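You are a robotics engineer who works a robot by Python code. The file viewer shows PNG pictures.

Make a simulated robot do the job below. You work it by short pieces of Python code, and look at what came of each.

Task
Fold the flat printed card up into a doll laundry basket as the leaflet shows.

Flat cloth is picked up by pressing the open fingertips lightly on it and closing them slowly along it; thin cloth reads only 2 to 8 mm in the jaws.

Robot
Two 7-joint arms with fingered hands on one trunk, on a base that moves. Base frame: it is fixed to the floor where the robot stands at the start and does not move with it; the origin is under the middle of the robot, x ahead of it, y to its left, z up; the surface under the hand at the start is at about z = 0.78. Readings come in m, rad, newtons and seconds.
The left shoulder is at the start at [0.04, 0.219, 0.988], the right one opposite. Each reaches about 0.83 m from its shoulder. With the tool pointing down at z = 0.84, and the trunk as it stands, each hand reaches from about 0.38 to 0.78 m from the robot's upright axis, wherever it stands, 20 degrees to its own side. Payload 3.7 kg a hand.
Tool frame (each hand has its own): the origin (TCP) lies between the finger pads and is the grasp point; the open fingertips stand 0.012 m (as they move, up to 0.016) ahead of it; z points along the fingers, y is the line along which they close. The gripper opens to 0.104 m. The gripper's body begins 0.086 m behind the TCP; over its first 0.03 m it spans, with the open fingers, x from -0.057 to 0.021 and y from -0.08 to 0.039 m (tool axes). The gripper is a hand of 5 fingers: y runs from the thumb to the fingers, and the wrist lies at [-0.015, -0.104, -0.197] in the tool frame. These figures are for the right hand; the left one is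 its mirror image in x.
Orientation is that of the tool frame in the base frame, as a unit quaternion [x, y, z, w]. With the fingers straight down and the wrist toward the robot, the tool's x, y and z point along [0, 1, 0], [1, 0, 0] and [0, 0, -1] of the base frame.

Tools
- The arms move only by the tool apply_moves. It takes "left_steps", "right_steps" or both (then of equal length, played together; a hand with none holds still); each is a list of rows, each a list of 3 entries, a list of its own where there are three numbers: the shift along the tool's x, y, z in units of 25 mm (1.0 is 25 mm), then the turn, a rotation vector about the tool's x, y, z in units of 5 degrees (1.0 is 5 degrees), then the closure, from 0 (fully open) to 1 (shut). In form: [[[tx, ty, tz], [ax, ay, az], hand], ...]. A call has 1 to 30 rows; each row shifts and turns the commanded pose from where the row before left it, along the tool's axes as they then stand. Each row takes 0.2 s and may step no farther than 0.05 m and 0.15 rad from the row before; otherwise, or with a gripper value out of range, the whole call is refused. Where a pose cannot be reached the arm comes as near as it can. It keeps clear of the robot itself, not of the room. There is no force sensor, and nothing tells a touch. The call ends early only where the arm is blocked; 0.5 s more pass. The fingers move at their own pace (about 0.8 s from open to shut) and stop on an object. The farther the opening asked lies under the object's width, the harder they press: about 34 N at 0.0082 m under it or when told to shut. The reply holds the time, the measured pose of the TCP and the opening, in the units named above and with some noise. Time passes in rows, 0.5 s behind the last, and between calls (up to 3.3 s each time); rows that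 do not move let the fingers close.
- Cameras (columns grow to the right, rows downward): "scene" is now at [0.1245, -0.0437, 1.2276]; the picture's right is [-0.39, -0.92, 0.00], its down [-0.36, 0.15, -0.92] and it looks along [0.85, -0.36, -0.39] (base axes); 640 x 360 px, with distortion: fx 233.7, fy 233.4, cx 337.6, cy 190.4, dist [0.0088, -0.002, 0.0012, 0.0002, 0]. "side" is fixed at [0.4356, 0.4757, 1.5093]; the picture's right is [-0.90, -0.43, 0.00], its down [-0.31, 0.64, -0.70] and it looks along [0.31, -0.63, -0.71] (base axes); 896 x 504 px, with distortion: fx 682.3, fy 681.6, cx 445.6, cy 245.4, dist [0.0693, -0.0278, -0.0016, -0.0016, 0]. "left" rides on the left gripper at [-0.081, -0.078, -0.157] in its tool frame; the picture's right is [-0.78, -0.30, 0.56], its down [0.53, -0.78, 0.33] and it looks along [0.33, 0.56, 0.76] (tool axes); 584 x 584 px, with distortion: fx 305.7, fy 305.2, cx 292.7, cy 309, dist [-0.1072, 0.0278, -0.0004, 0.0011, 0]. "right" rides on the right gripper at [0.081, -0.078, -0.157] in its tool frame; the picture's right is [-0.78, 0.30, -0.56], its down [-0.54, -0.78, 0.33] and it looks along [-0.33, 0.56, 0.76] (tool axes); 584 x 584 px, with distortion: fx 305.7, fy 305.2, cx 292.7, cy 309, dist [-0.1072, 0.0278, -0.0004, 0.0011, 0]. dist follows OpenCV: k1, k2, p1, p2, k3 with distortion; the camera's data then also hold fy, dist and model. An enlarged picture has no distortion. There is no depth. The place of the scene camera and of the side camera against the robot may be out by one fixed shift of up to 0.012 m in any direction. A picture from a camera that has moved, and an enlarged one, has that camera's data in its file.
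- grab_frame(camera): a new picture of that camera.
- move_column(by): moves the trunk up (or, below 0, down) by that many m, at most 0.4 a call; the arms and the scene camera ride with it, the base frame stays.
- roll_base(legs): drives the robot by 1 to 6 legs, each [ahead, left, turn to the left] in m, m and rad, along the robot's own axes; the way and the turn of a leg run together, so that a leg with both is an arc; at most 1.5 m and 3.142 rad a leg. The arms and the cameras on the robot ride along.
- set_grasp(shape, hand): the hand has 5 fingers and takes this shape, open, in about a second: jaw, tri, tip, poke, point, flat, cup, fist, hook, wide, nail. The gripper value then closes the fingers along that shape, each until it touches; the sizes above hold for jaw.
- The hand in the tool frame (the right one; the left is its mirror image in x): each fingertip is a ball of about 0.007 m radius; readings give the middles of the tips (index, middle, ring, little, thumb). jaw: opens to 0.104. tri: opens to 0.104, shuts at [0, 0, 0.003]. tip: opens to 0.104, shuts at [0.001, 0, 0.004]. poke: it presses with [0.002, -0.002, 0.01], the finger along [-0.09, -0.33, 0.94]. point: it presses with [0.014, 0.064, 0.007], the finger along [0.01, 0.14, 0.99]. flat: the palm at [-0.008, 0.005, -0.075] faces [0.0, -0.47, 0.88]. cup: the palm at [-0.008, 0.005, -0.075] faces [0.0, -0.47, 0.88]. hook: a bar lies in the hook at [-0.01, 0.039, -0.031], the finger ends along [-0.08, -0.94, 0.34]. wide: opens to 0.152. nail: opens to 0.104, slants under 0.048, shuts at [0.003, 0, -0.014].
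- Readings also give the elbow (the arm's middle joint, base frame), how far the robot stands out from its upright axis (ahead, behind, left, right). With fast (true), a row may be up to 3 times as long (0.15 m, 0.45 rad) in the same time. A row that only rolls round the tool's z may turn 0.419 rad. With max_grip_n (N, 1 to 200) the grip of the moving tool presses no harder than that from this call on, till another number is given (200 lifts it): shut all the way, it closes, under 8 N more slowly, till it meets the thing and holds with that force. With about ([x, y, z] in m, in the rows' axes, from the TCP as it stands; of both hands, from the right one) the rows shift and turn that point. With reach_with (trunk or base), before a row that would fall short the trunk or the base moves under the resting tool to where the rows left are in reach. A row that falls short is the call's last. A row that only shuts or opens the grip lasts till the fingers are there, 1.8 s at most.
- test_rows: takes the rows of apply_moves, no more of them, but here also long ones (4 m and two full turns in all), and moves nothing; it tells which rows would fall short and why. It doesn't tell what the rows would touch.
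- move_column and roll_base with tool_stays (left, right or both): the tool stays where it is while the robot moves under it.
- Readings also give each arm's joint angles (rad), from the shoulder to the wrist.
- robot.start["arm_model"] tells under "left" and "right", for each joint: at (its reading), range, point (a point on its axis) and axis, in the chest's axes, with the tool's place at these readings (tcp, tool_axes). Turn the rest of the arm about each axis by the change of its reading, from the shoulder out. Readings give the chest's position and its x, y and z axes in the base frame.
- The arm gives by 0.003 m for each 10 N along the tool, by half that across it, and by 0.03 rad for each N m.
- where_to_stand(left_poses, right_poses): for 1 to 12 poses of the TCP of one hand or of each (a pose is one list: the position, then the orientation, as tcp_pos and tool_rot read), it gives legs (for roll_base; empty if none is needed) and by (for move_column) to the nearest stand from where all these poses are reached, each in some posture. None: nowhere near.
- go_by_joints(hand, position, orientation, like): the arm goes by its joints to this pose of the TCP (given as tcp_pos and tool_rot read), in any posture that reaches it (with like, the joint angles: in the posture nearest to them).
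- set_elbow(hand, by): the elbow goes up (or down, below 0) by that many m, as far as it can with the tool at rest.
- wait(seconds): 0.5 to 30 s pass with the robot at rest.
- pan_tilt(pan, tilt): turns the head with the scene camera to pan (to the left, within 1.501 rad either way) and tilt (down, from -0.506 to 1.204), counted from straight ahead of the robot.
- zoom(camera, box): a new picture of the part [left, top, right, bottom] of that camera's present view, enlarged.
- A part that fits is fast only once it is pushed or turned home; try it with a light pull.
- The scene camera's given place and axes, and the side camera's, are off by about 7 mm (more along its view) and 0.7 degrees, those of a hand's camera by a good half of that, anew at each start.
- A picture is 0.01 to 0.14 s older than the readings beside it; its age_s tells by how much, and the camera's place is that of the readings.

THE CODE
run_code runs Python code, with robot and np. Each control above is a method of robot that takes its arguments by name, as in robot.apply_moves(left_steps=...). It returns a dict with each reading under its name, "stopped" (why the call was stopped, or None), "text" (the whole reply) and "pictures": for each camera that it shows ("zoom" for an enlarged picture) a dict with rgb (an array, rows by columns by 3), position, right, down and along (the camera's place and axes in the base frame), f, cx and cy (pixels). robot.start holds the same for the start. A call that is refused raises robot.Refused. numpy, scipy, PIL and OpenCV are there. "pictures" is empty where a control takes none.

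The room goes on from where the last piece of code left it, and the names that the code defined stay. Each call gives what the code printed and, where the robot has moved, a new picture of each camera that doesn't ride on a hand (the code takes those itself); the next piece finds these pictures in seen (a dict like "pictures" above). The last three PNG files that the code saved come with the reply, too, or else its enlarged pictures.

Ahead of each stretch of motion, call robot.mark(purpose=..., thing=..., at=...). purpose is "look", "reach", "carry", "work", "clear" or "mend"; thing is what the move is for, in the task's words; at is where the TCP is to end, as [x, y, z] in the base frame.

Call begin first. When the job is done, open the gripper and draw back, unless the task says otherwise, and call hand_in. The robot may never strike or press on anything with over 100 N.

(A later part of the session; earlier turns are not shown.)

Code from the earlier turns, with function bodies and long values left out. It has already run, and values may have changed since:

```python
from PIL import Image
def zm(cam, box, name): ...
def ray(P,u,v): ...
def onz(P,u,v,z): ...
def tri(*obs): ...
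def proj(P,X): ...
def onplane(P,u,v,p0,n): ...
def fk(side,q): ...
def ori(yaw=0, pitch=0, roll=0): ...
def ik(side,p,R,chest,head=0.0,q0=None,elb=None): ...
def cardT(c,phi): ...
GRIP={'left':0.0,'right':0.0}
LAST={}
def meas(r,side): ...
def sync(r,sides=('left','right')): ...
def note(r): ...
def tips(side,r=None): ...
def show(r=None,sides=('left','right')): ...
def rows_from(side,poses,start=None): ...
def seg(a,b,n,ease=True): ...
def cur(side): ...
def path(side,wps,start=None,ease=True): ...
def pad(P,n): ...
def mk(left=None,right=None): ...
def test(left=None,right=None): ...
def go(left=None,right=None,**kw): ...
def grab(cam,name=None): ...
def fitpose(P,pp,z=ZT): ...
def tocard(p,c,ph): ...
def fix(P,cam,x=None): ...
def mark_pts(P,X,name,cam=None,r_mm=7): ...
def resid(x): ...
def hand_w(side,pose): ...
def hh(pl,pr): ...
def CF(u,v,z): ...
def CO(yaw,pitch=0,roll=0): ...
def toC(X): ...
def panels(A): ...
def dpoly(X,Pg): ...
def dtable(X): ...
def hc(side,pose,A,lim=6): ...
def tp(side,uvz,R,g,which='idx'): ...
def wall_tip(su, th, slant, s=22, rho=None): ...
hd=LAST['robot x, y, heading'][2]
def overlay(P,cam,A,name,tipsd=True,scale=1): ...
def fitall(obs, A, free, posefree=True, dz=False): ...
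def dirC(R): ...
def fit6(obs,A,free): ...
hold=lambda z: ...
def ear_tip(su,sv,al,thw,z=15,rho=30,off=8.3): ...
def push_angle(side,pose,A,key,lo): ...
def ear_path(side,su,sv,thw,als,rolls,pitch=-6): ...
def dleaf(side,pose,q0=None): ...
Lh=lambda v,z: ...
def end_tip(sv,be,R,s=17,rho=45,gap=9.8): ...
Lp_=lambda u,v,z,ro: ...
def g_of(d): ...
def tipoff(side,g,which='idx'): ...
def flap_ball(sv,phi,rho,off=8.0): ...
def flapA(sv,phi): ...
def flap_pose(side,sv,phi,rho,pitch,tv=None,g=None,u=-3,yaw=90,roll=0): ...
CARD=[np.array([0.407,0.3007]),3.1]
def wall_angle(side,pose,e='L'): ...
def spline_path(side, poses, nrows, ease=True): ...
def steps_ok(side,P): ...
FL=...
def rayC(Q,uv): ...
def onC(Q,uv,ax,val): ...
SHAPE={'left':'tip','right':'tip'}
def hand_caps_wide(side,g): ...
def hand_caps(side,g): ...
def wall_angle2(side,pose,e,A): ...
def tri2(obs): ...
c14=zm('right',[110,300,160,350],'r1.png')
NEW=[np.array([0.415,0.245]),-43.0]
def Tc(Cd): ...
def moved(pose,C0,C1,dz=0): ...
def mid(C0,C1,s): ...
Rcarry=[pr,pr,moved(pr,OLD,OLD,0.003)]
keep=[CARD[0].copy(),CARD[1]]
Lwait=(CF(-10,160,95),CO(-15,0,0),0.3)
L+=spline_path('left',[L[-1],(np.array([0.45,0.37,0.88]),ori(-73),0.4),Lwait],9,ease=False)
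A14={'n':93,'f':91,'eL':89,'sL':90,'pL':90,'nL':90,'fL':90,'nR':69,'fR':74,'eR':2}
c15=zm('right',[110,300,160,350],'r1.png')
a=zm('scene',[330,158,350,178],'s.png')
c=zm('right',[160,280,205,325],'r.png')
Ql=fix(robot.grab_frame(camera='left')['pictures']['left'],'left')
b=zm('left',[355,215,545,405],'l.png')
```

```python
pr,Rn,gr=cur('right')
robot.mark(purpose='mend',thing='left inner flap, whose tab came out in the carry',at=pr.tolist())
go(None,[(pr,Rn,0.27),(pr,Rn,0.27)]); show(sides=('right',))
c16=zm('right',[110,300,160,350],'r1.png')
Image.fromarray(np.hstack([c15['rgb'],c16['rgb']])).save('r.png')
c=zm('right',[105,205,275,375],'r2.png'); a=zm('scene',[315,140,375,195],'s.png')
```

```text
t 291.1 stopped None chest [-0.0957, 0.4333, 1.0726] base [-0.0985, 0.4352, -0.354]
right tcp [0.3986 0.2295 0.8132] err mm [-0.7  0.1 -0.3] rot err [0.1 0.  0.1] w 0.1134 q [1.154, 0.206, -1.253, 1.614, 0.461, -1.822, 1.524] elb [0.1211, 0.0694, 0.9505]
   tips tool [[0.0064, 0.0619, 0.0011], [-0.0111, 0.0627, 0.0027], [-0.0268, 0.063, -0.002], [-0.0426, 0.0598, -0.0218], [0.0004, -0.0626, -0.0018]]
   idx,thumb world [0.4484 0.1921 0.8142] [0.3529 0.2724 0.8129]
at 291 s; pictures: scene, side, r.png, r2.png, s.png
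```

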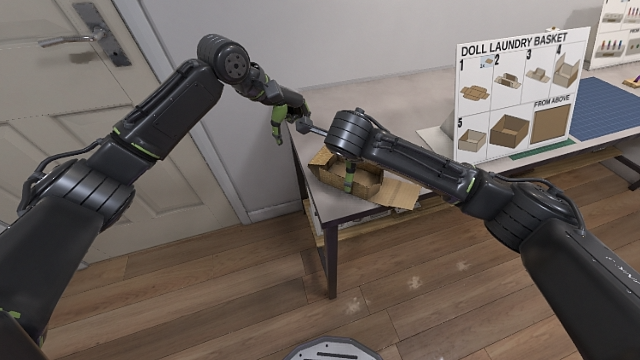

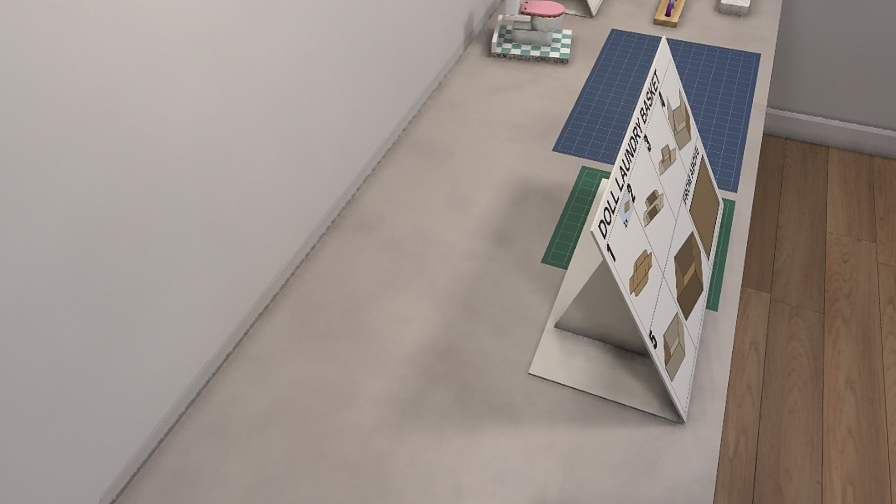

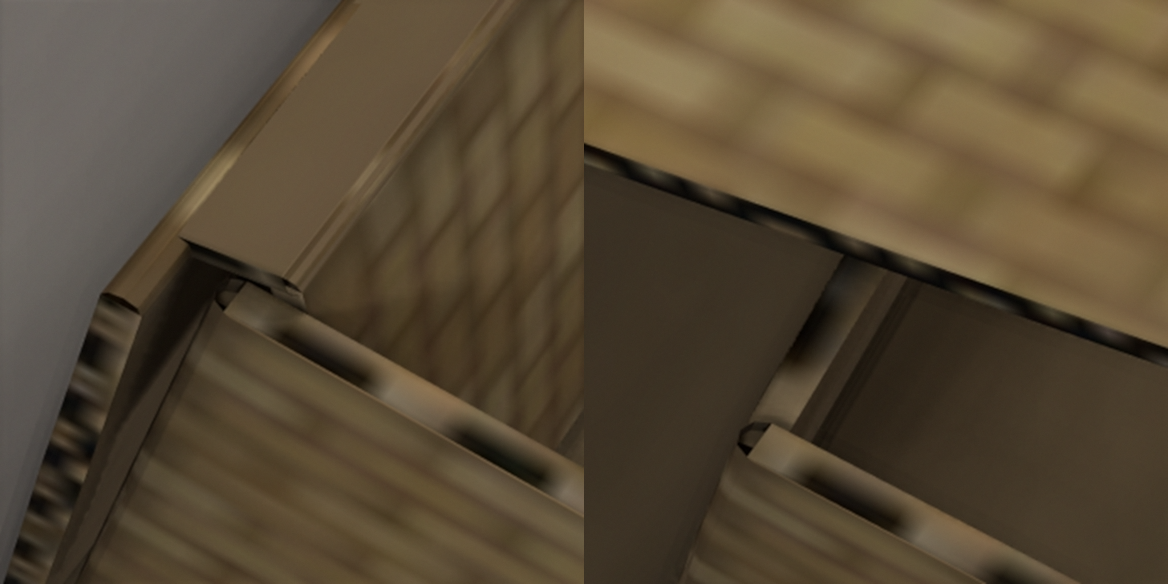

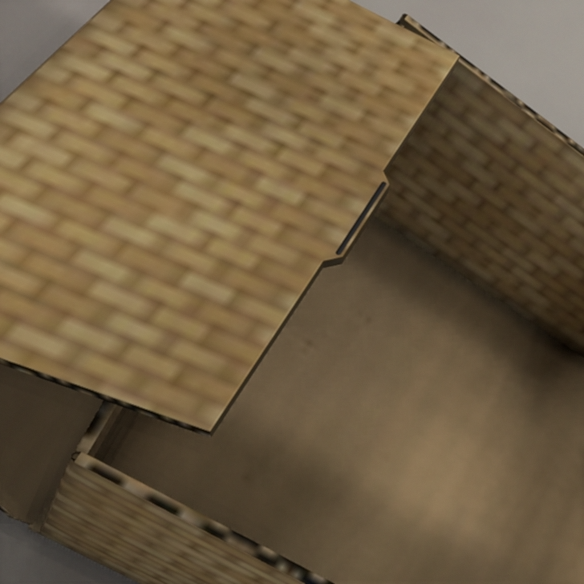

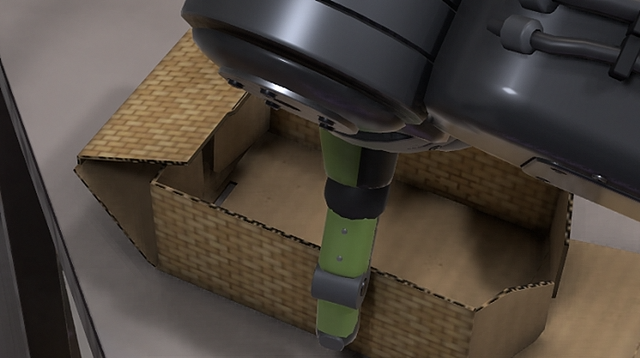

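```python
a=zm('scene',[300,155,335,185],'s.png')
c=zm('right',[30,250,190,410],'r.png')
b=zm('left',[355,235,525,405],'l.png')
```

```text
at 291 s; pictures: s.png, r.png, l.png
```

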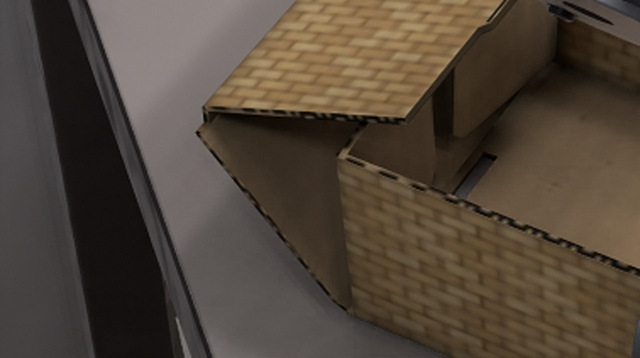

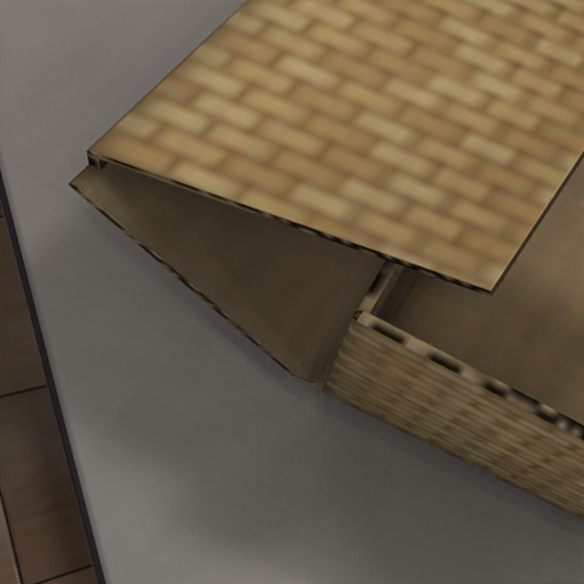

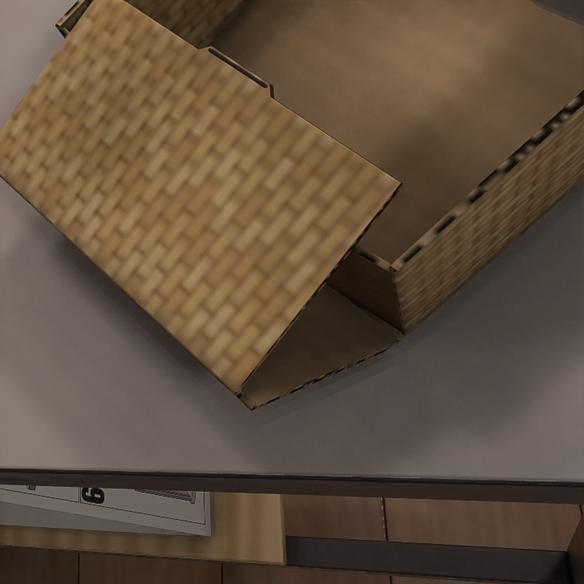

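```python
obs=[('scene',a,'floor',3,(347,310)),('scene',a,'n',2,(343,155)),('scene',a,'eL',3,(198,132)),('scene',a,'sL',3,(206,109)),('scene',a,'pL',3,(405,121)),
('right',c,'floor',3,(316,388)),('right',c,'n',2,(361,317)),('right',c,'eL',3,(72,185)),('right',c,'sL',3,(91,154)),('right',c,'pL',3,(493,291)),
('left',b,'floor',3,(400,338)),('left',b,'n',2,(394,267)),('left',b,'eL',3,(252,407)),('left',b,'sL',3,(239,393)),('left',b,'pL',3,(400,185))]
r_=fitall(obs,dict(A14,eL=55,sL=50,pL=50),['n','eL','sL','pL'])
a1=zm('scene',[301,160,313,172],'s1.png'); c1_=zm('right',[40,280,70,310],'r1.png'); b1=zm('left',[410,335,440,365],'l1.png')
ims=[np.array(Image.fromarray(a1['rgb']).crop((140,0,500,358)).resize((584,584))),c1_['rgb'],b1['rgb']]
Image.fromarray(np.clip((np.hstack(ims)/255.)**0.7*290,0,255).astype(np.uint8)).save('r.png')
```

```text
pose [413.1614 244.4459 -42.4715] {'n': 89.1, 'eL': 48.9, 'sL': 45.1, 'pL': 67.6} res [-0.1  1.9 -0.7  2.2 -0.   1.8 -0.2  1.3 -0.5  1.3 -0.2 -1.   0.  -1.1  1.  -0.   0.9 -0.3 -0.8 -1.  -0.2  0.5 -1.   0.3  0.6 -0.1  0.  -0.7 -0.9
 -0. ]
at 291 s; pictures: r1.png, l1.png, r.png
```

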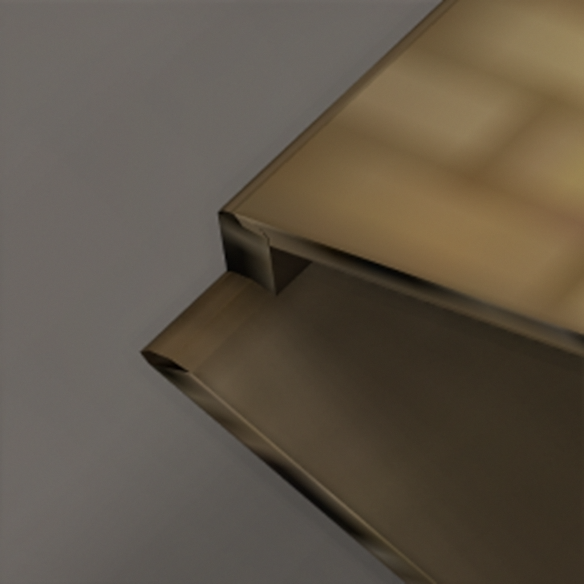

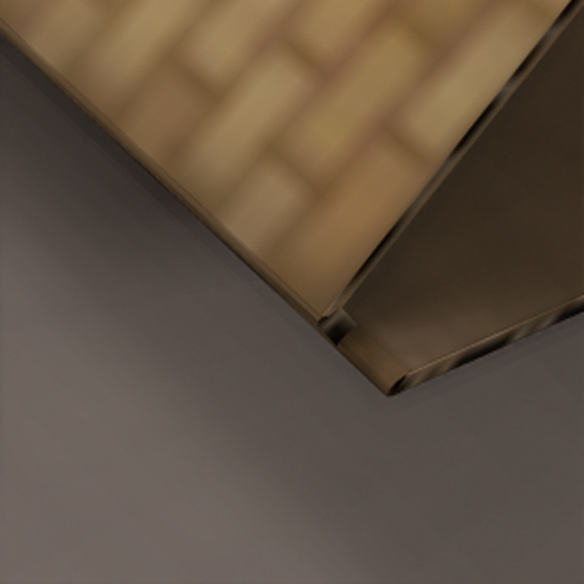

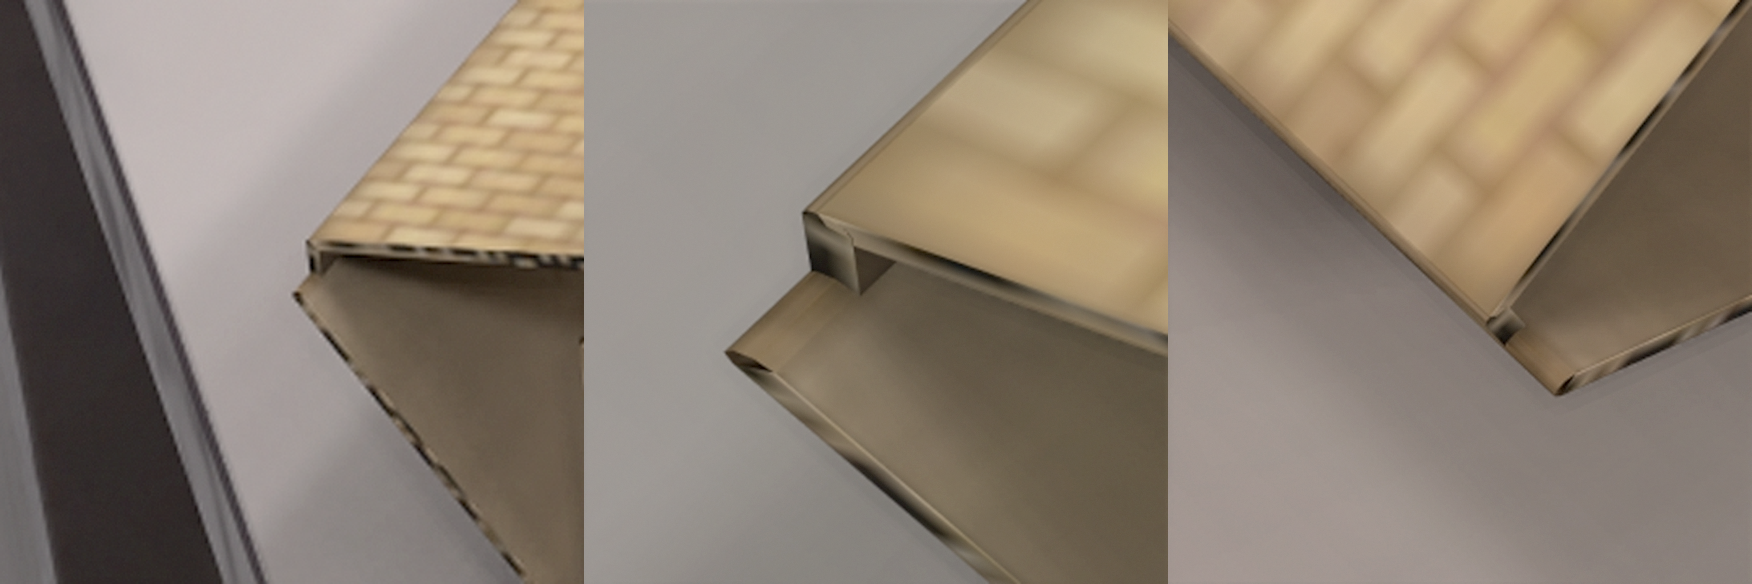

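```python
CARD[0]=np.array([0.4132,0.2445]); CARD[1]=-42.5
Q=fix(c1_,'right')
def dirang(p,q):
    d=q-p; return round(float(np.degrees(np.arctan2(d[2],d[1]))),1),round(float(np.hypot(d[1],d[2])),1)
for u0,u1 in ((-43.4,-43.4),(-43.4,-43.1)):
    print('strip',dirang(onC(Q,(228,271),0,u0),onC(Q,(220,212),0,u1)),dirang(onC(Q,(275,294),0,u0),onC(Q,(268,233),0,u1)))
print('wall',dirang(onC(Q,(440,584),0,-46.5),onC(Q,(188,371),0,-46.5)))
Q=fix(b1,'left')
print('strip L',dirang(onC(Q,(340,346),0,-43.4),onC(Q,(317,322),0,-43.4)),dirang(onC(Q,(358,325),0,-43.4),onC(Q,(338,305),0,-43.4)))
```

```text
strip (91.2, 4.6) (91.2, 4.8)
strip (86.8, 3.6) (88.5, 3.8)
wall (49.9, 10.9)
strip L (91.1, 5.2) (90.0, 4.4)
at 291 s; pictures: none, as the robot has not moved
```

```python
A15={'n':89,'f':88,'eL':49,'sL':42,'pL':71,'nL':88,'fL':86,'nR':69,'fR':74,'eR':8}
print(np.round(panels(A15)['pL'],1))
print(np.array(robot.start['arm_model']['left']['range']))
chest=np.array(LAST['chest position']); q=LAST['left_joint angles']
Rh=(cur('right')[0],cur('right')[1],0.34); print(toC(Rh[0]))
tests=[('P0',tp('left',(0,38,78),CO(-80,0,0),0.2)),('P1',tp('left',(0,41,50),CO(-80,0,0),0.2)),('P3',tp('left',(0,85,45),CO(-80,0,0),0.2)),('P5',tp('left',(0,135,36),CO(-75,0,0),0.2)),('P7',tp('left',(0,160,10),CO(-75,0,0),0.2)),
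('T0',tp('left',(-3,135,28),CO(-85,40,0),0.1,'th')),('T1',tp('left',(-3,97,28),CO(-90,43,0),0.27,'th')),('T2',tp('left',(-3,76,39),CO(-90,36,0),0.5,'th'))]+[(str(f[0]),flap_pose('left',1,*f)) for f in FL[4::2]]+[('press',(CF(-7,63,13),CO(-90,-6,5),0.9))]
for nm,P in tests:
    q,e,er,pt=ik('left',P[0],P[1],chest,hd,q); print(nm,np.round(P[0],3),np.round(q,2),round(e*1000,1),hh(P,Rh))
prev=cur('left'); rows=[]
t=robot.test_rows(left_steps=rows_from('left',[P for nm,P in tests])); print(t['text'])
```

```text
[[-43.4 101.5  43.5]
 [ 43.4 101.5  43.5]
 [ 40.4  54.5  58.8]
 [-40.4  54.5  58.8]]
[[-1.1519  2.9671]
 [-0.4014  2.5656]
 [-2.5656  2.5656]
 [ 0.0349  2.5133]
 [-2.8623  2.8623]
 [-2.0071  2.0071]
 [-3.002   3.002 ]]
[ -0.0486 -20.5537  32.    ]
P0 [0.464 0.312 0.862] [ 1.25  0.24 -0.79  0.9   1.5  -1.68 -1.23] 0.0 (32, 'idx1', 'palm')
P1 [0.466 0.315 0.834] [ 1.21  0.24 -0.8   0.88  1.48 -1.65 -1.28] 0.0 (41, 'idx1', 'palm')
P3 [0.496 0.347 0.829] [ 1.25  0.26 -0.8   0.72  1.49 -1.67 -1.42] 0.0 (69, 'palm', 'cam')
P5 [0.526 0.386 0.82 ] [ 1.27  0.3  -0.78  0.6   1.48 -1.66 -1.49] 0.0 (99, 'palm', 'cam')
P7 [0.543 0.404 0.794] [ 1.33  0.23 -0.8   0.29  1.47 -1.63 -1.7 ] 0.0 (130, 'palm', 'cam')
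T0 [0.478 0.314 0.846] [ 1.29  0.13 -0.49  0.13  1.78 -1.83 -1.84] 11.3 (49, 'idx3', 'palm')
T1 [0.455 0.295 0.842] [ 1.27  0.09 -0.52  0.13  1.83 -1.86 -1.86] 13.8 (36, 'idx3', 'palm')
T2 [0.446 0.284 0.843] [ 1.3   0.05 -0.57  0.13  1.77 -1.84 -1.84] 6.4 (32, 'idx2', 'palm')
100 [0.447 0.286 0.834] [ 1.27  0.09 -0.67  0.4   1.65 -1.77 -1.68] 0.0 (29, 'mid', 'palm')
135 [0.449 0.288 0.821] [ 1.23  0.12 -0.75  0.6   1.55 -1.71 -1.56] 0.0 (24, 'mid', 'palm')
163 [0.453 0.292 0.816] [ 1.23  0.13 -0.81  0.7   1.47 -1.69 -1.49] 0.0 (19, 'mid', 'palm')
180 [0.455 0.295 0.813] [ 1.23  0.13 -0.82  0.7   1.46 -1.69 -1.49] 0.0 (22, 'mid', 'palm')
press [0.451 0.296 0.794] [ 1.27  0.06 -0.89  0.58  1.4  -1.71 -1.49] 0.0 (18, 'cam', 'cam')
left hand would fall short: row 6, 7, 8, 9 (row 6: the arm is stretched; short by 0.106 m and 0.628 rad; another posture of the arm reaches the last pose; with reach_with the robot looks for a place from which the rows are in reach)
left fingertips at the last pose, as now bent (base frame): [[0.422, 0.265, 0.786], [0.458, 0.286, 0.841], [0.474, 0.277, 0.848], [0.482, 0.269, 0.853], [0.481, 0.328, 0.796]]
at 291 s; pictures: scene, side
```

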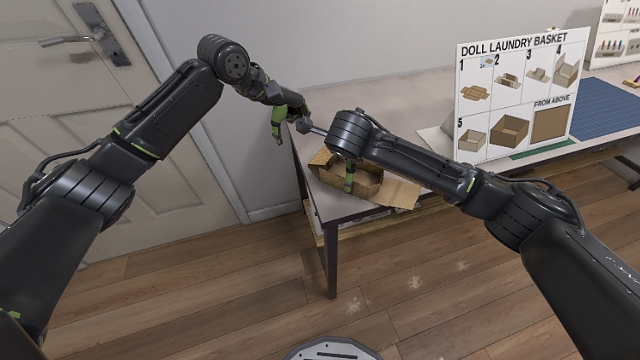

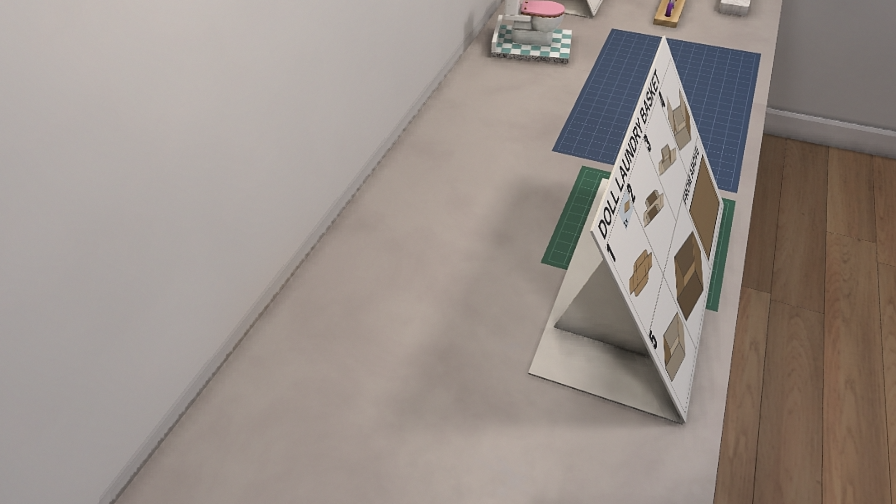

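```python
print({k:v for k,v in LAST.items() if k not in ('pictures','text') and ('stand' in k or 'chest' in k or 'robot' in k)})
SHAPE['right']='tip'
Rtests=[('start',tp('right',(-10,-170,-4),CO(90,30,0),0)),('mid',tp('right',(-8,-125,42),CO(90,22,0),0)),('up',tp('right',(-5,-74.5,46),CO(90,12,0),0))]+[(str(f[0]),flap_pose('right',-1,*f)) for f in FL[::4]]+[('press',(CF(-7,-63,13),CO(90,-6,-5),0.9))]
SHAPE['right']='wide'
Ltests=tests+[('grip',(CF(0,23,32),CO(0,2,0),0.35))]
for bx,by,h in ((-0.0985,0.435,-0.354),(-0.03,0.46,-0.354),(-0.02,0.50,-0.5),(-0.03,0.48,-0.6),(0.0,0.53,-0.6),(0.02,0.56,-0.7)):
    ch=np.array([bx,by,chest[2]]); out=[]
    for side,T_,q in (('left',Ltests,LAST['left_joint angles']),('right',[('hold',Rh)]+Rtests,LAST['right_joint angles'])):
        Qs=[];es=[]
        for nm,P in T_:
            q,e,er,pt=ik(side,P[0],P[1],ch,h,q); Qs.append(q); es.append(e)
        Qs=np.array(Qs); out.append((side,round(max(es)*1000,1),'q4',np.round([Qs[:,3].min(),Qs[:,3].max()],2).tolist(),'q6',np.round([Qs[:,5].min(),Qs[:,5].max()],2).tolist(),'q2',round(Qs[:,1].min(),2)))
    print(bx,by,h,'d corner',round(np.hypot(0.30-bx,0.348-by),3),out)
```

```text
{'robot x, y, heading': [-0.0985, 0.4352, -0.354], 'stands out': [0.657, 0.393, 0.457, 0.33], 'chest position': [-0.0957, 0.4333, 1.0726], 'chest axes': [[0.9402, -0.3407, -0.0026], [0.3407, 0.9402, -0.0009], [0.0027, -0.0001, 1.0]]}
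-0.0985 0.435 -0.354 d corner 0.408 [('left', np.float64(15.3), 'q4', [0.13, 1.63], 'q6', [-1.86, -1.58], 'q2', np.float64(-0.04)), ('right', np.float64(0.0), 'q4', [1.43, 1.77], 'q6', [-1.8, 0.56], 'q2', np.float64(0.19))]
-0.03 0.46 -0.354 d corner 0.348 [('left', np.float64(0.0), 'q4', [0.67, 1.78], 'q6', [-1.75, -1.58], 'q2', np.float64(0.01)), ('right', np.float64(0.0), 'q4', [1.72, 1.95], 'q6', [-1.92, 0.73], 'q2', np.float64(0.37))]
-0.02 0.5 -0.5 d corner 0.354 [('left', np.float64(0.0), 'q4', [0.91, 1.81], 'q6', [-1.67, -1.52], 'q2', np.float64(0.09)), ('right', np.float64(0.0), 'q4', [1.53, 1.83], 'q6', [-1.8, 0.81], 'q2', np.float64(0.32))]
-0.03 0.48 -0.6 d corner 0.355 [('left', np.float64(0.0), 'q4', [1.06, 1.94], 'q6', [-1.71, -1.51], 'q2', np.float64(0.24)), ('right', np.float64(0.0), 'q4', [1.43, 1.69], 'q6', [-1.76, -1.51], 'q2', np.float64(0.09))]
0.0 0.53 -0.6 d corner 0.351 [('left', np.float64(0.0), 'q4', [1.1, 1.84], 'q6', [-1.71, -1.46], 'q2', np.float64(0.13)), ('right', np.float64(0.0), 'q4', [1.38, 1.82], 'q6', [-1.77, -1.58], 'q2', np.float64(0.21))]
0.02 0.56 -0.7 d corner 0.351 [('left', np.float64(0.0), 'q4', [1.25, 1.86], 'q6', [-1.75, -1.35], 'q2', np.float64(0.17)), ('right', np.float64(0.0), 'q4', [1.18, 1.8], 'q6', [-1.74, -1.57], 'q2', np.float64(0.2))]
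at 291 s; pictures: none, as the robot has not moved
```

```python
bx,by,h=-0.045,0.465,-0.55
ch=np.array([bx,by,chest[2]])
for side,T_,q in (('left',Ltests,LAST['left_joint angles']),('right',[('hold',Rh)]+Rtests,LAST['right_joint angles'])):
    Qs=[];es=[];el=[]
    for nm,P in T_:
        q,e,er,pt=ik(side,P[0],P[1],ch,h,q); Qs.append(q); es.append(e); el.append(pt[3])
    Qs=np.array(Qs); print(side,round(max(es)*1000,1),np.round(Qs.min(0),2),np.round(Qs.max(0),2),'elbow',np.round(np.min(el,0),2),np.round(np.max(el,0),2))
robot.mark(purpose='reach',thing='left inner flap of the card (base step, to bring both ends in reach)',at=CF(0,60,70).tolist())
pR=cur('right')[0].copy()
r=note(robot.roll_base(legs=[[0.036,0.050,-0.196]],tool_stays='both'))
print(r['text'][:300]); show(); hd=r['robot x, y, heading'][2]
a=zm('scene',[240,130,420,260],'s.png'); c=zm('right',[30,200,430,560],'r.png')
overlay(a,'scene',A15,'s.png'); overlay(c,'right',A15,'r.png')
```

```text
left 0.0 [ 0.63  0.21 -0.86  0.92  0.26 -1.69 -1.48] [ 1.08  0.69 -0.46  1.9   2.02 -1.55  0.48] elbow [0.3  0.58 0.83] [0.4  0.68 0.95]
right 0.0 [ 0.31  0.09 -1.3   1.43  0.47 -1.78 -1.23] [ 1.15  0.39  0.02  1.7   1.52 -1.5   1.47] elbow [-0.1   0.08  0.8 ] [0.11 0.12 0.95]
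clock: 293.9
left_tcp_pos: [0.5184, 0.37, 0.8756]
left_tool_rot: [0.961, 0.277, 0.001, 0.001]
left_gripper_width: 0.0723
left_shape: tip
left_fingertips: [[-0.0002, 0.0426, 0.0043], [0.0078, -0.003, -0.0471], [0.0245, -0.0073, -0.0562], [0.0363, -0.0078, -0.0625], [0.0002, -0.0429, 0.0034]]
left_joi
t 293.9 stopped None chest [-0.0407, 0.4639, 1.0701] base [-0.0398, 0.4617, -0.539]
left tcp [0.5184 0.37   0.8756] err mm [ 1.6  1.2 -0.9] rot err [-0.1 -0.1  0.2] w 0.0723 q [1.002, 0.836, -0.777, 1.827, 1.082, -1.365, 0.288] elb [0.3866, 0.7186, 0.962]
   tips tool [[-0.0002, 0.0426, 0.0043], [0.0078, -0.003, -0.0471], [0.0245, -0.0073, -0.0562], [0.0363, -0.0078, -0.0625], [0.0002, -0.0429, 0.0034]]
   idx,thumb world [0.5409 0.3338 0.8714] [0.4957 0.4064 0.8721]
right tcp [0.4003 0.2304 0.8142] err mm [1.  1.  0.7] rot err [ 0.3 -0.  -0. ] w 0.1008 q [1.154, 0.145, -1.302, 1.695, 0.478, -1.803, 1.487] elb [0.1133, 0.0811, 0.9472]
   tips tool [[0.0061, 0.059, 0.0034], [-0.0117, 0.0548, 0.004], [-0.0272, 0.051, 0.0001], [-0.0428, 0.0524, -0.0156], [0.0001, -0.062, 0.0012]]
   idx,thumb world [0.4477 0.1946 0.8127] [0.3551 0.2727 0.811 ]
at 294 s; pictures: scene, side, s.png, r.png
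```

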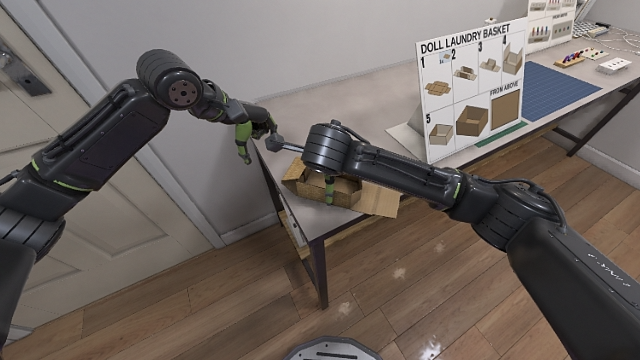

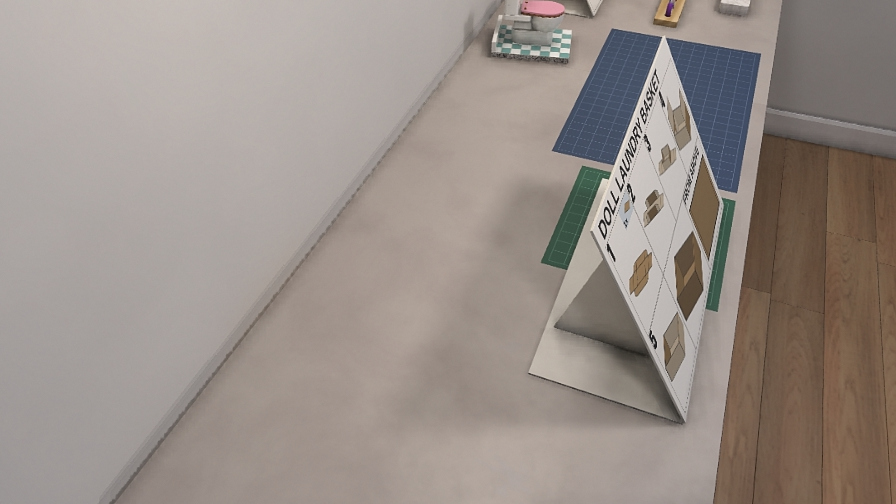

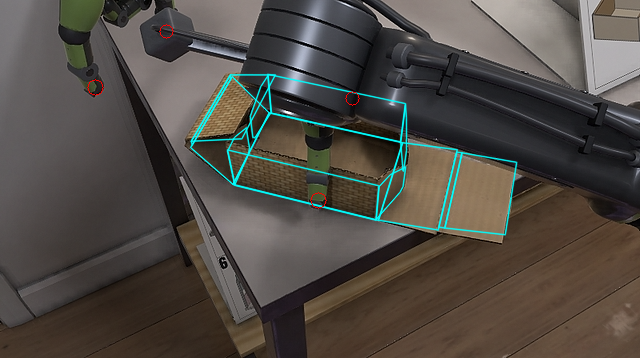

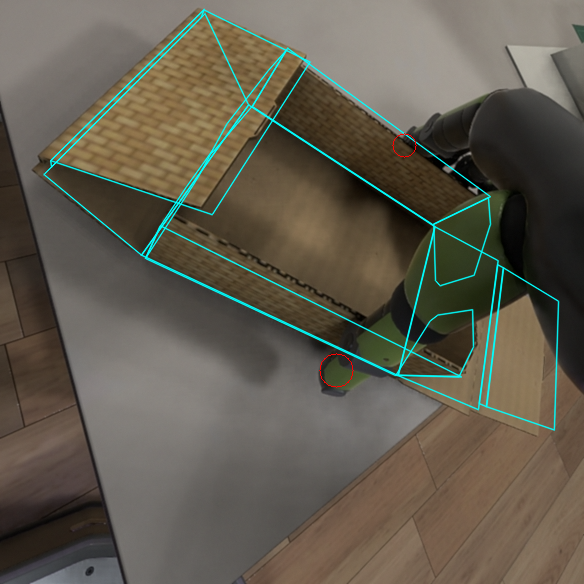

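```python
sync(LAST); GRIP['right']=0.33
A15.update(n=95,f=92,eL=45,eR=2)
g_=0.2
def IP(v,z,yaw=-82,pitch=0,g=g_,u=0): return tp('left',(u,v,z),CO(yaw,pitch,0),g)
L1=spline_path('left',[cur('left'),IP(75,92,-50,0,0.25),IP(42,78),IP(41,52)],12)
L2=spline_path('left',[L1[-1],IP(50,50),IP(66,50),IP(87,46),IP(110,42),IP(135,36),IP(152,22),IP(158,10)],12)
L3=[IP(158,8.5)]*2+[IP(158,18),IP(158,36,pitch=3),IP(156,58,pitch=8),IP(150,78,pitch=14)]
print(steps_ok('left',L1+L2+L3),len(L1+L2+L3))
Rh=cur('right')
for P in L1: print(np.round(toC(P[0]+P[1]@tipoff('left',P[2]))),hh(P,Rh),hc('left',P,A15,6))
for P in L2: print(np.round(toC(P[0]+P[1]@tipoff('left',P[2]))),hh(P,Rh),{k:v for k,v in hc('left',P,A15,6).items() if k not in('eL','sL','pL')})
print(robot.test_rows(**mk(L1+L2+L3,None))['text'][:200])
```

```text
[0.018 0.143] 30
[ 27. 141.  92.] (32, 'cam', 'cam') {}
[ 20. 126.  92.] (37, 'cam', 'cam') {}
[ 12. 110.  92.] (41, 'th1', 'cam') {}
[ 5. 93. 92.] (32, 'th1', 'cam') {}
[ 0. 79. 92.] (28, 'th1', 'cam') {}
[ 1. 69. 92.] (30, 'palm', 'cam') {}
[ 3. 58. 89.] (33, 'palm', 'cam') {}
[ 4. 49. 86.] (37, 'palm', 'cam') {}
[ 2. 43. 81.] (36, 'idx1', 'palm') {}
[ 0. 42. 74.] (36, 'idx1', 'palm') {}
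[ 0. 41. 63.] (38, 'idx1', 'palm') {}
[-0. 41. 52.] (40, 'idx1', 'palm') {}
[ 0. 48. 50.] (47, 'idx1', 'palm') {}
[ 0. 57. 50.] (55, 'palm', 'cam') {}
[-0. 67. 50.] (60, 'palm', 'cam') {}
[ 0. 79. 48.] (66, 'palm', 'cam') {}
[ 0. 92. 45.] (73, 'palm', 'cam') {}
[  0. 106.  43.] (81, 'palm', 'cam') {}
[ -0. 119.  40.] (90, 'palm', 'cam') {}
[  0. 132.  37.] (99, 'palm', 'cam') {}
[  0. 143.  32.] (109, 'palm', 'cam') {}
[ -0. 151.  24.] (118, 'palm', 'cam') {}
[ -0. 155.  16.] (125, 'palm', 'cam') {}
[  0. 158.  10.] (131, 'palm', 'cam') {'table': ('idx3', 4.5)}
every row is in reach
left fingertips at the last pose, as now bent (base frame): [[0.518, 0.358, 0.858], [0.557, 0.4, 0.896], [0.574, 0.396, 0.904], [0.585, 0.391, 0.909], [0.566, 0.428, 0.838]]
at 294 s; pictures: scene, side
```

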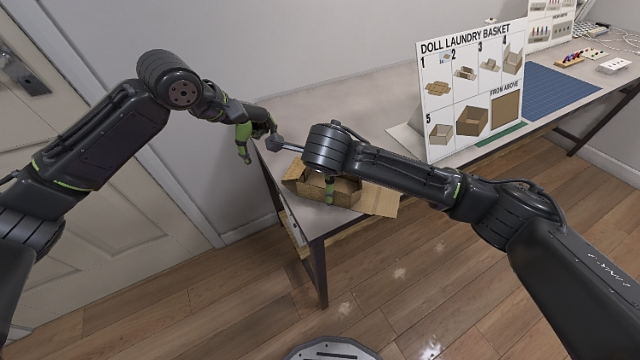

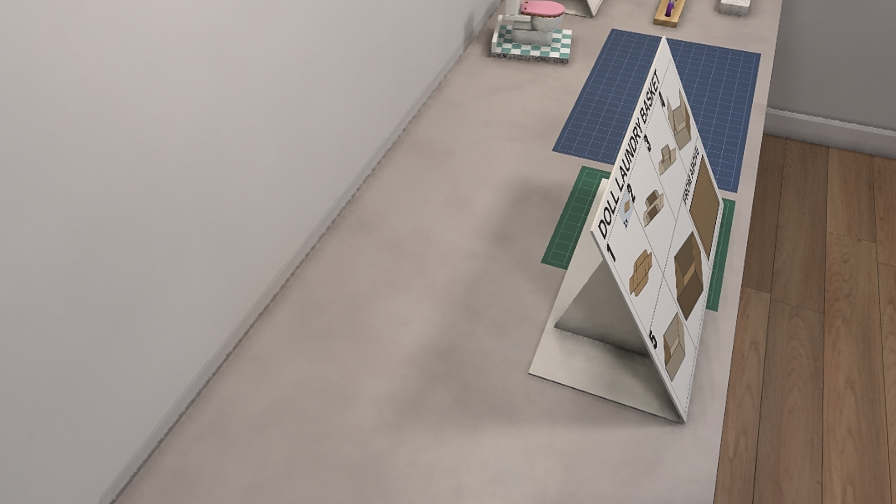

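```python
robot.mark(purpose='mend',thing='left inner flap, opened flat to even out its creases',at=L2[-1][0].tolist())
go(L1+L2[:4]); show()
a=zm('scene',[250,125,350,205],'s.png'); c=zm('right',[20,180,300,460],'r.png')
```

```text
t 297.5 stopped None chest [-0.0402, 0.4636, 1.0701] base [-0.0398, 0.4617, -0.539]
left tcp [0.4943 0.3424 0.8322] err mm [0.7 0.5 0.4] rot err [-0.1  0.4  0.2] w 0.0827 q [1.07, 0.607, -0.808, 1.318, 1.628, -1.578, -1.063] elb [0.3982, 0.6523, 0.9557]
   tips tool [[0.0001, 0.0492, 0.004], [0.0078, -0.003, -0.0471], [0.0245, -0.0073, -0.0562], [0.0363, -0.0078, -0.0625], [0.0001, -0.049, 0.0033]]
   idx,thumb world [0.4666 0.3017 0.8285] [0.522  0.3828 0.8286]
right tcp [0.4002 0.2303 0.8143] err mm [-0.1 -0.1  0.1] rot err [-0.   0.1 -0. ] w 0.1019 q [1.154, 0.145, -1.302, 1.696, 0.476, -1.805, 1.487] elb [0.1133, 0.0811, 0.9472]
   tips tool [[0.0061, 0.059, 0.0034], [-0.0117, 0.0548, 0.004], [-0.0272, 0.051, 0.0001], [-0.043, 0.0498, -0.0148], [0.0002, -0.0606, 0.0009]]
   idx,thumb world [0.4476 0.1945 0.8128] [0.356  0.2717 0.8115]
at 298 s; pictures: scene, side, s.png, r.png
```

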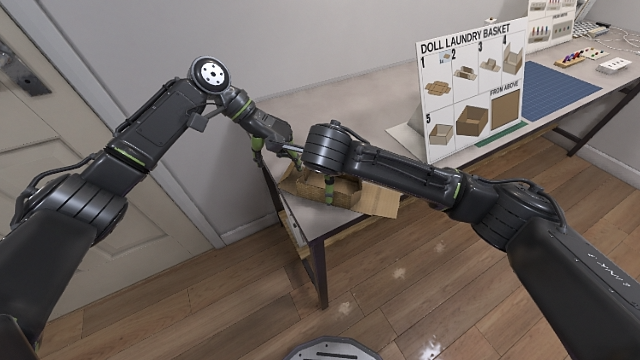

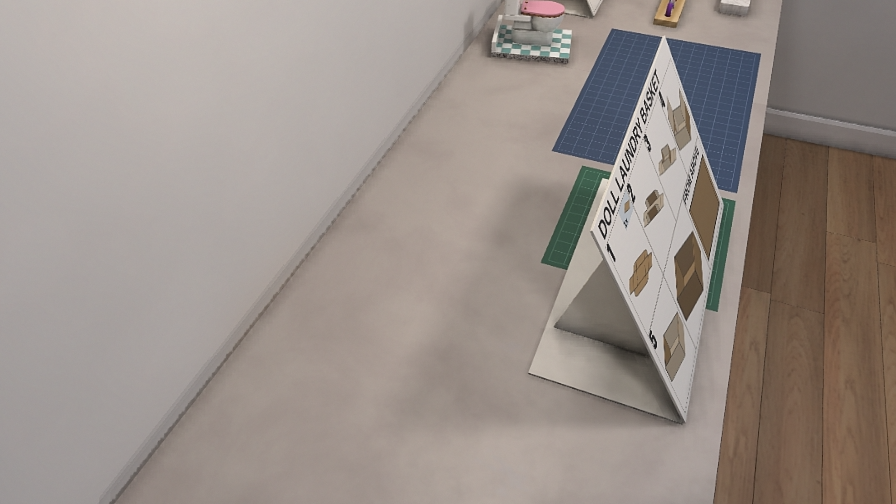

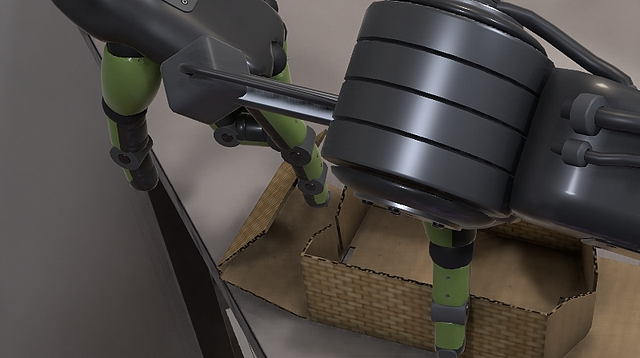

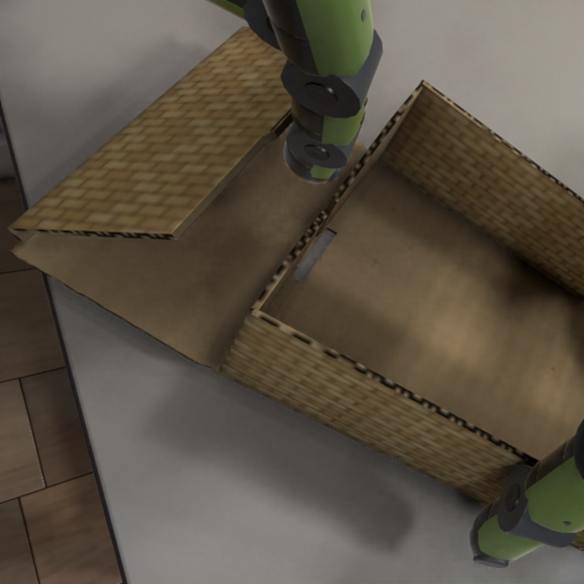

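```python
L2b=spline_path('left',[cur('left'),IP(90,41),IP(110,38),IP(135,34),IP(152,21),IP(158,10)],9)
L=L2b+L3
print(steps_ok('left',L))
go(L); show()
a=zm('scene',[240,125,350,215],'s.png'); c=zm('right',[0,130,300,430],'r.png'); b=zm('left',[200,130,500,430],'l.png')
```

```text
[0.018 0.105]
t 301.0 stopped None chest [-0.0402, 0.4626, 1.0719] base [-0.0398, 0.4617, -0.539]
left tcp [0.5402 0.3952 0.8498] err mm [-0.6  1.9 -0.7] rot err [0.1 0.1 0.1] w 0.0821 q [1.063, 0.675, -0.681, 1.056, 1.836, -1.672, -1.342] elb [0.3979, 0.6731, 0.9583]
   tips tool [[0.0001, 0.0492, 0.004], [0.0078, -0.003, -0.0471], [0.0245, -0.0073, -0.0562], [0.0363, -0.0078, -0.0625], [0.0001, -0.049, 0.0033]]
   idx,thumb world [0.5128 0.3549 0.8578] [0.5666 0.4338 0.8348]
right tcp [0.4002 0.2302 0.8144] err mm [-0.1 -0.2  0.2] rot err [-0.   0.1 -0. ] w 0.1019 q [1.154, 0.147, -1.304, 1.698, 0.475, -1.803, 1.489] elb [0.1124, 0.0814, 0.9471]
   tips tool [[0.0061, 0.059, 0.0034], [-0.0117, 0.0548, 0.004], [-0.0272, 0.051, 0.0001], [-0.043, 0.0498, -0.0148], [0.001, -0.0614, 0.0008]]
   idx,thumb world [0.4476 0.1944 0.8129] [0.356  0.2727 0.8117]
at 301 s; pictures: scene, side, s.png, r.png, l.png
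```

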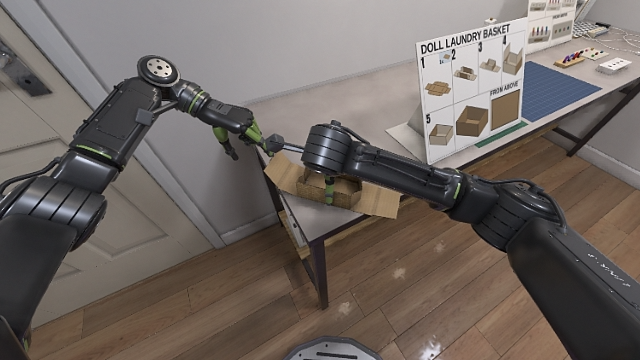

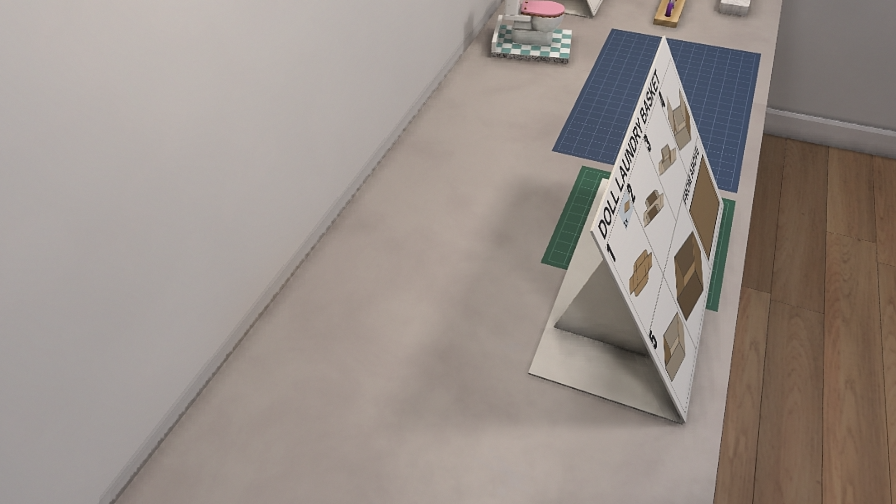

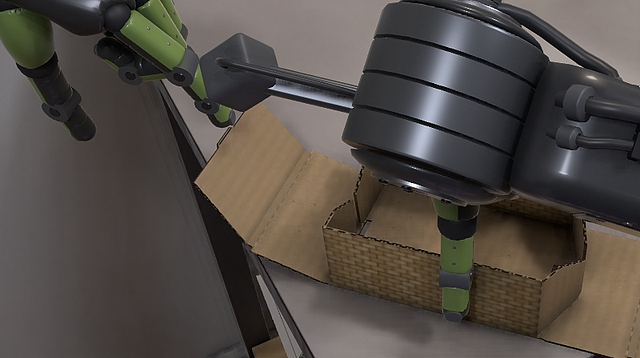

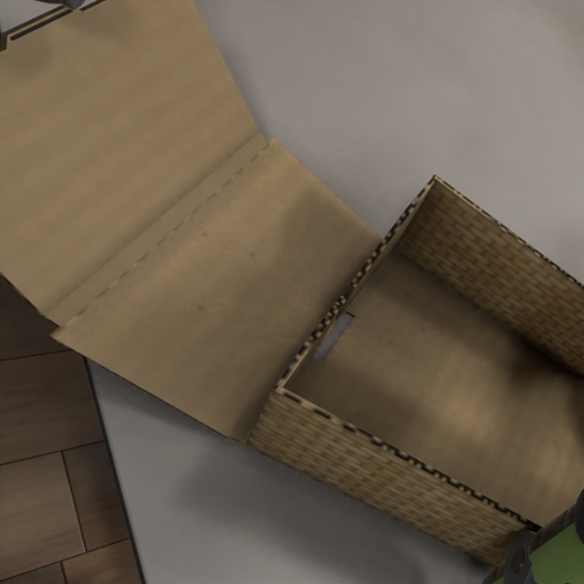

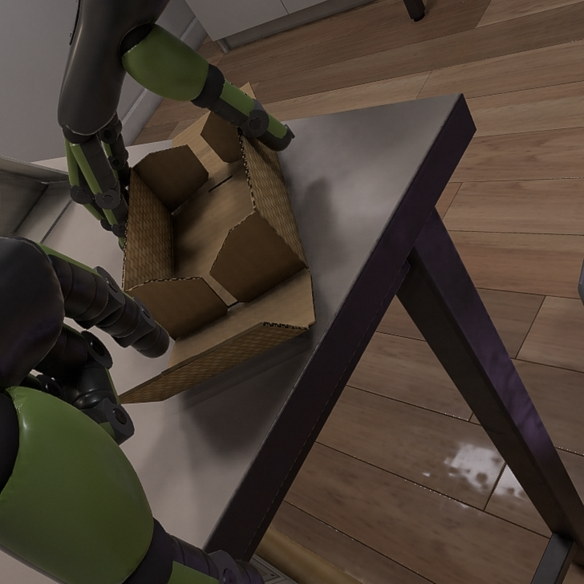

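```python
obs=[('scene',a,'floor',3,(328,282)),('scene',a,'floor',0,(537,336)),('scene',a,'n',2,(323,229)),('scene',a,'n',3,(542,281)),('scene',a,'eL',3,(252,251)),('scene',a,'eL',2,(311,152)),('scene',a,'pL',3,(195,184)),
('right',c,'floor',3,(243,442)),('right',c,'n',2,(280,388)),('right',c,'f',2,(435,178)),('right',c,'floor',2,(397,247)),('right',c,'eL',3,(52,334)),('right',c,'eL',2,(273,139)),('right',c,'sL',3,(45,314)),
('left',b,'floor',3,(308,269)),('left',b,'eL',3,(314,322)),('left',b,'pL',3,(264,323)),('left',b,'pL',2,(120,401))]
r_=fitall(obs,dict(A15,eL=15,sL=25,pL=25),['n','f','eL','sL','pL'])
Q=fix(c,'right'); uv=proj(fix(robot.grab_frame(camera='right')['pictures']['right'],'right'),np.array([CF(-44,120,15)]))[0]
c1_=zm('right',[int(uv[0])-15,int(uv[1])-15,int(uv[0])+15,int(uv[1])+15],'r1.png')
uv=proj(fix(robot.grab_frame(camera='scene')['pictures']['scene'],'scene'),np.array([CF(-44,120,15)]))[0]
a1=zm('scene',[int(uv[0])-9,int(uv[1])-5,int(uv[0])+9,int(uv[1])+5],'s1.png')
```

```text
pose [412.5752 245.3215 -43.137 ] {'n': 95.1, 'f': 93.1, 'eL': 16.5, 'sL': 25.6, 'pL': 13.8} res [ 2.4  3.1  2.4  2.8  2.5  1.   1.2  1.7  1.6  1.5  2.9  0.5  1.   1.2 -1.4 -0.3 -0.9 -1.2 -1.4 -1.  -5.3 -1.8  0.1  0.5 -0.6 -0.3 -0.3 -0.3  0.2
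  1.7 -0.3  0.1 -0.7  0.9 -4.3  1.5]
at 301 s; pictures: r1.png, s1.png
```

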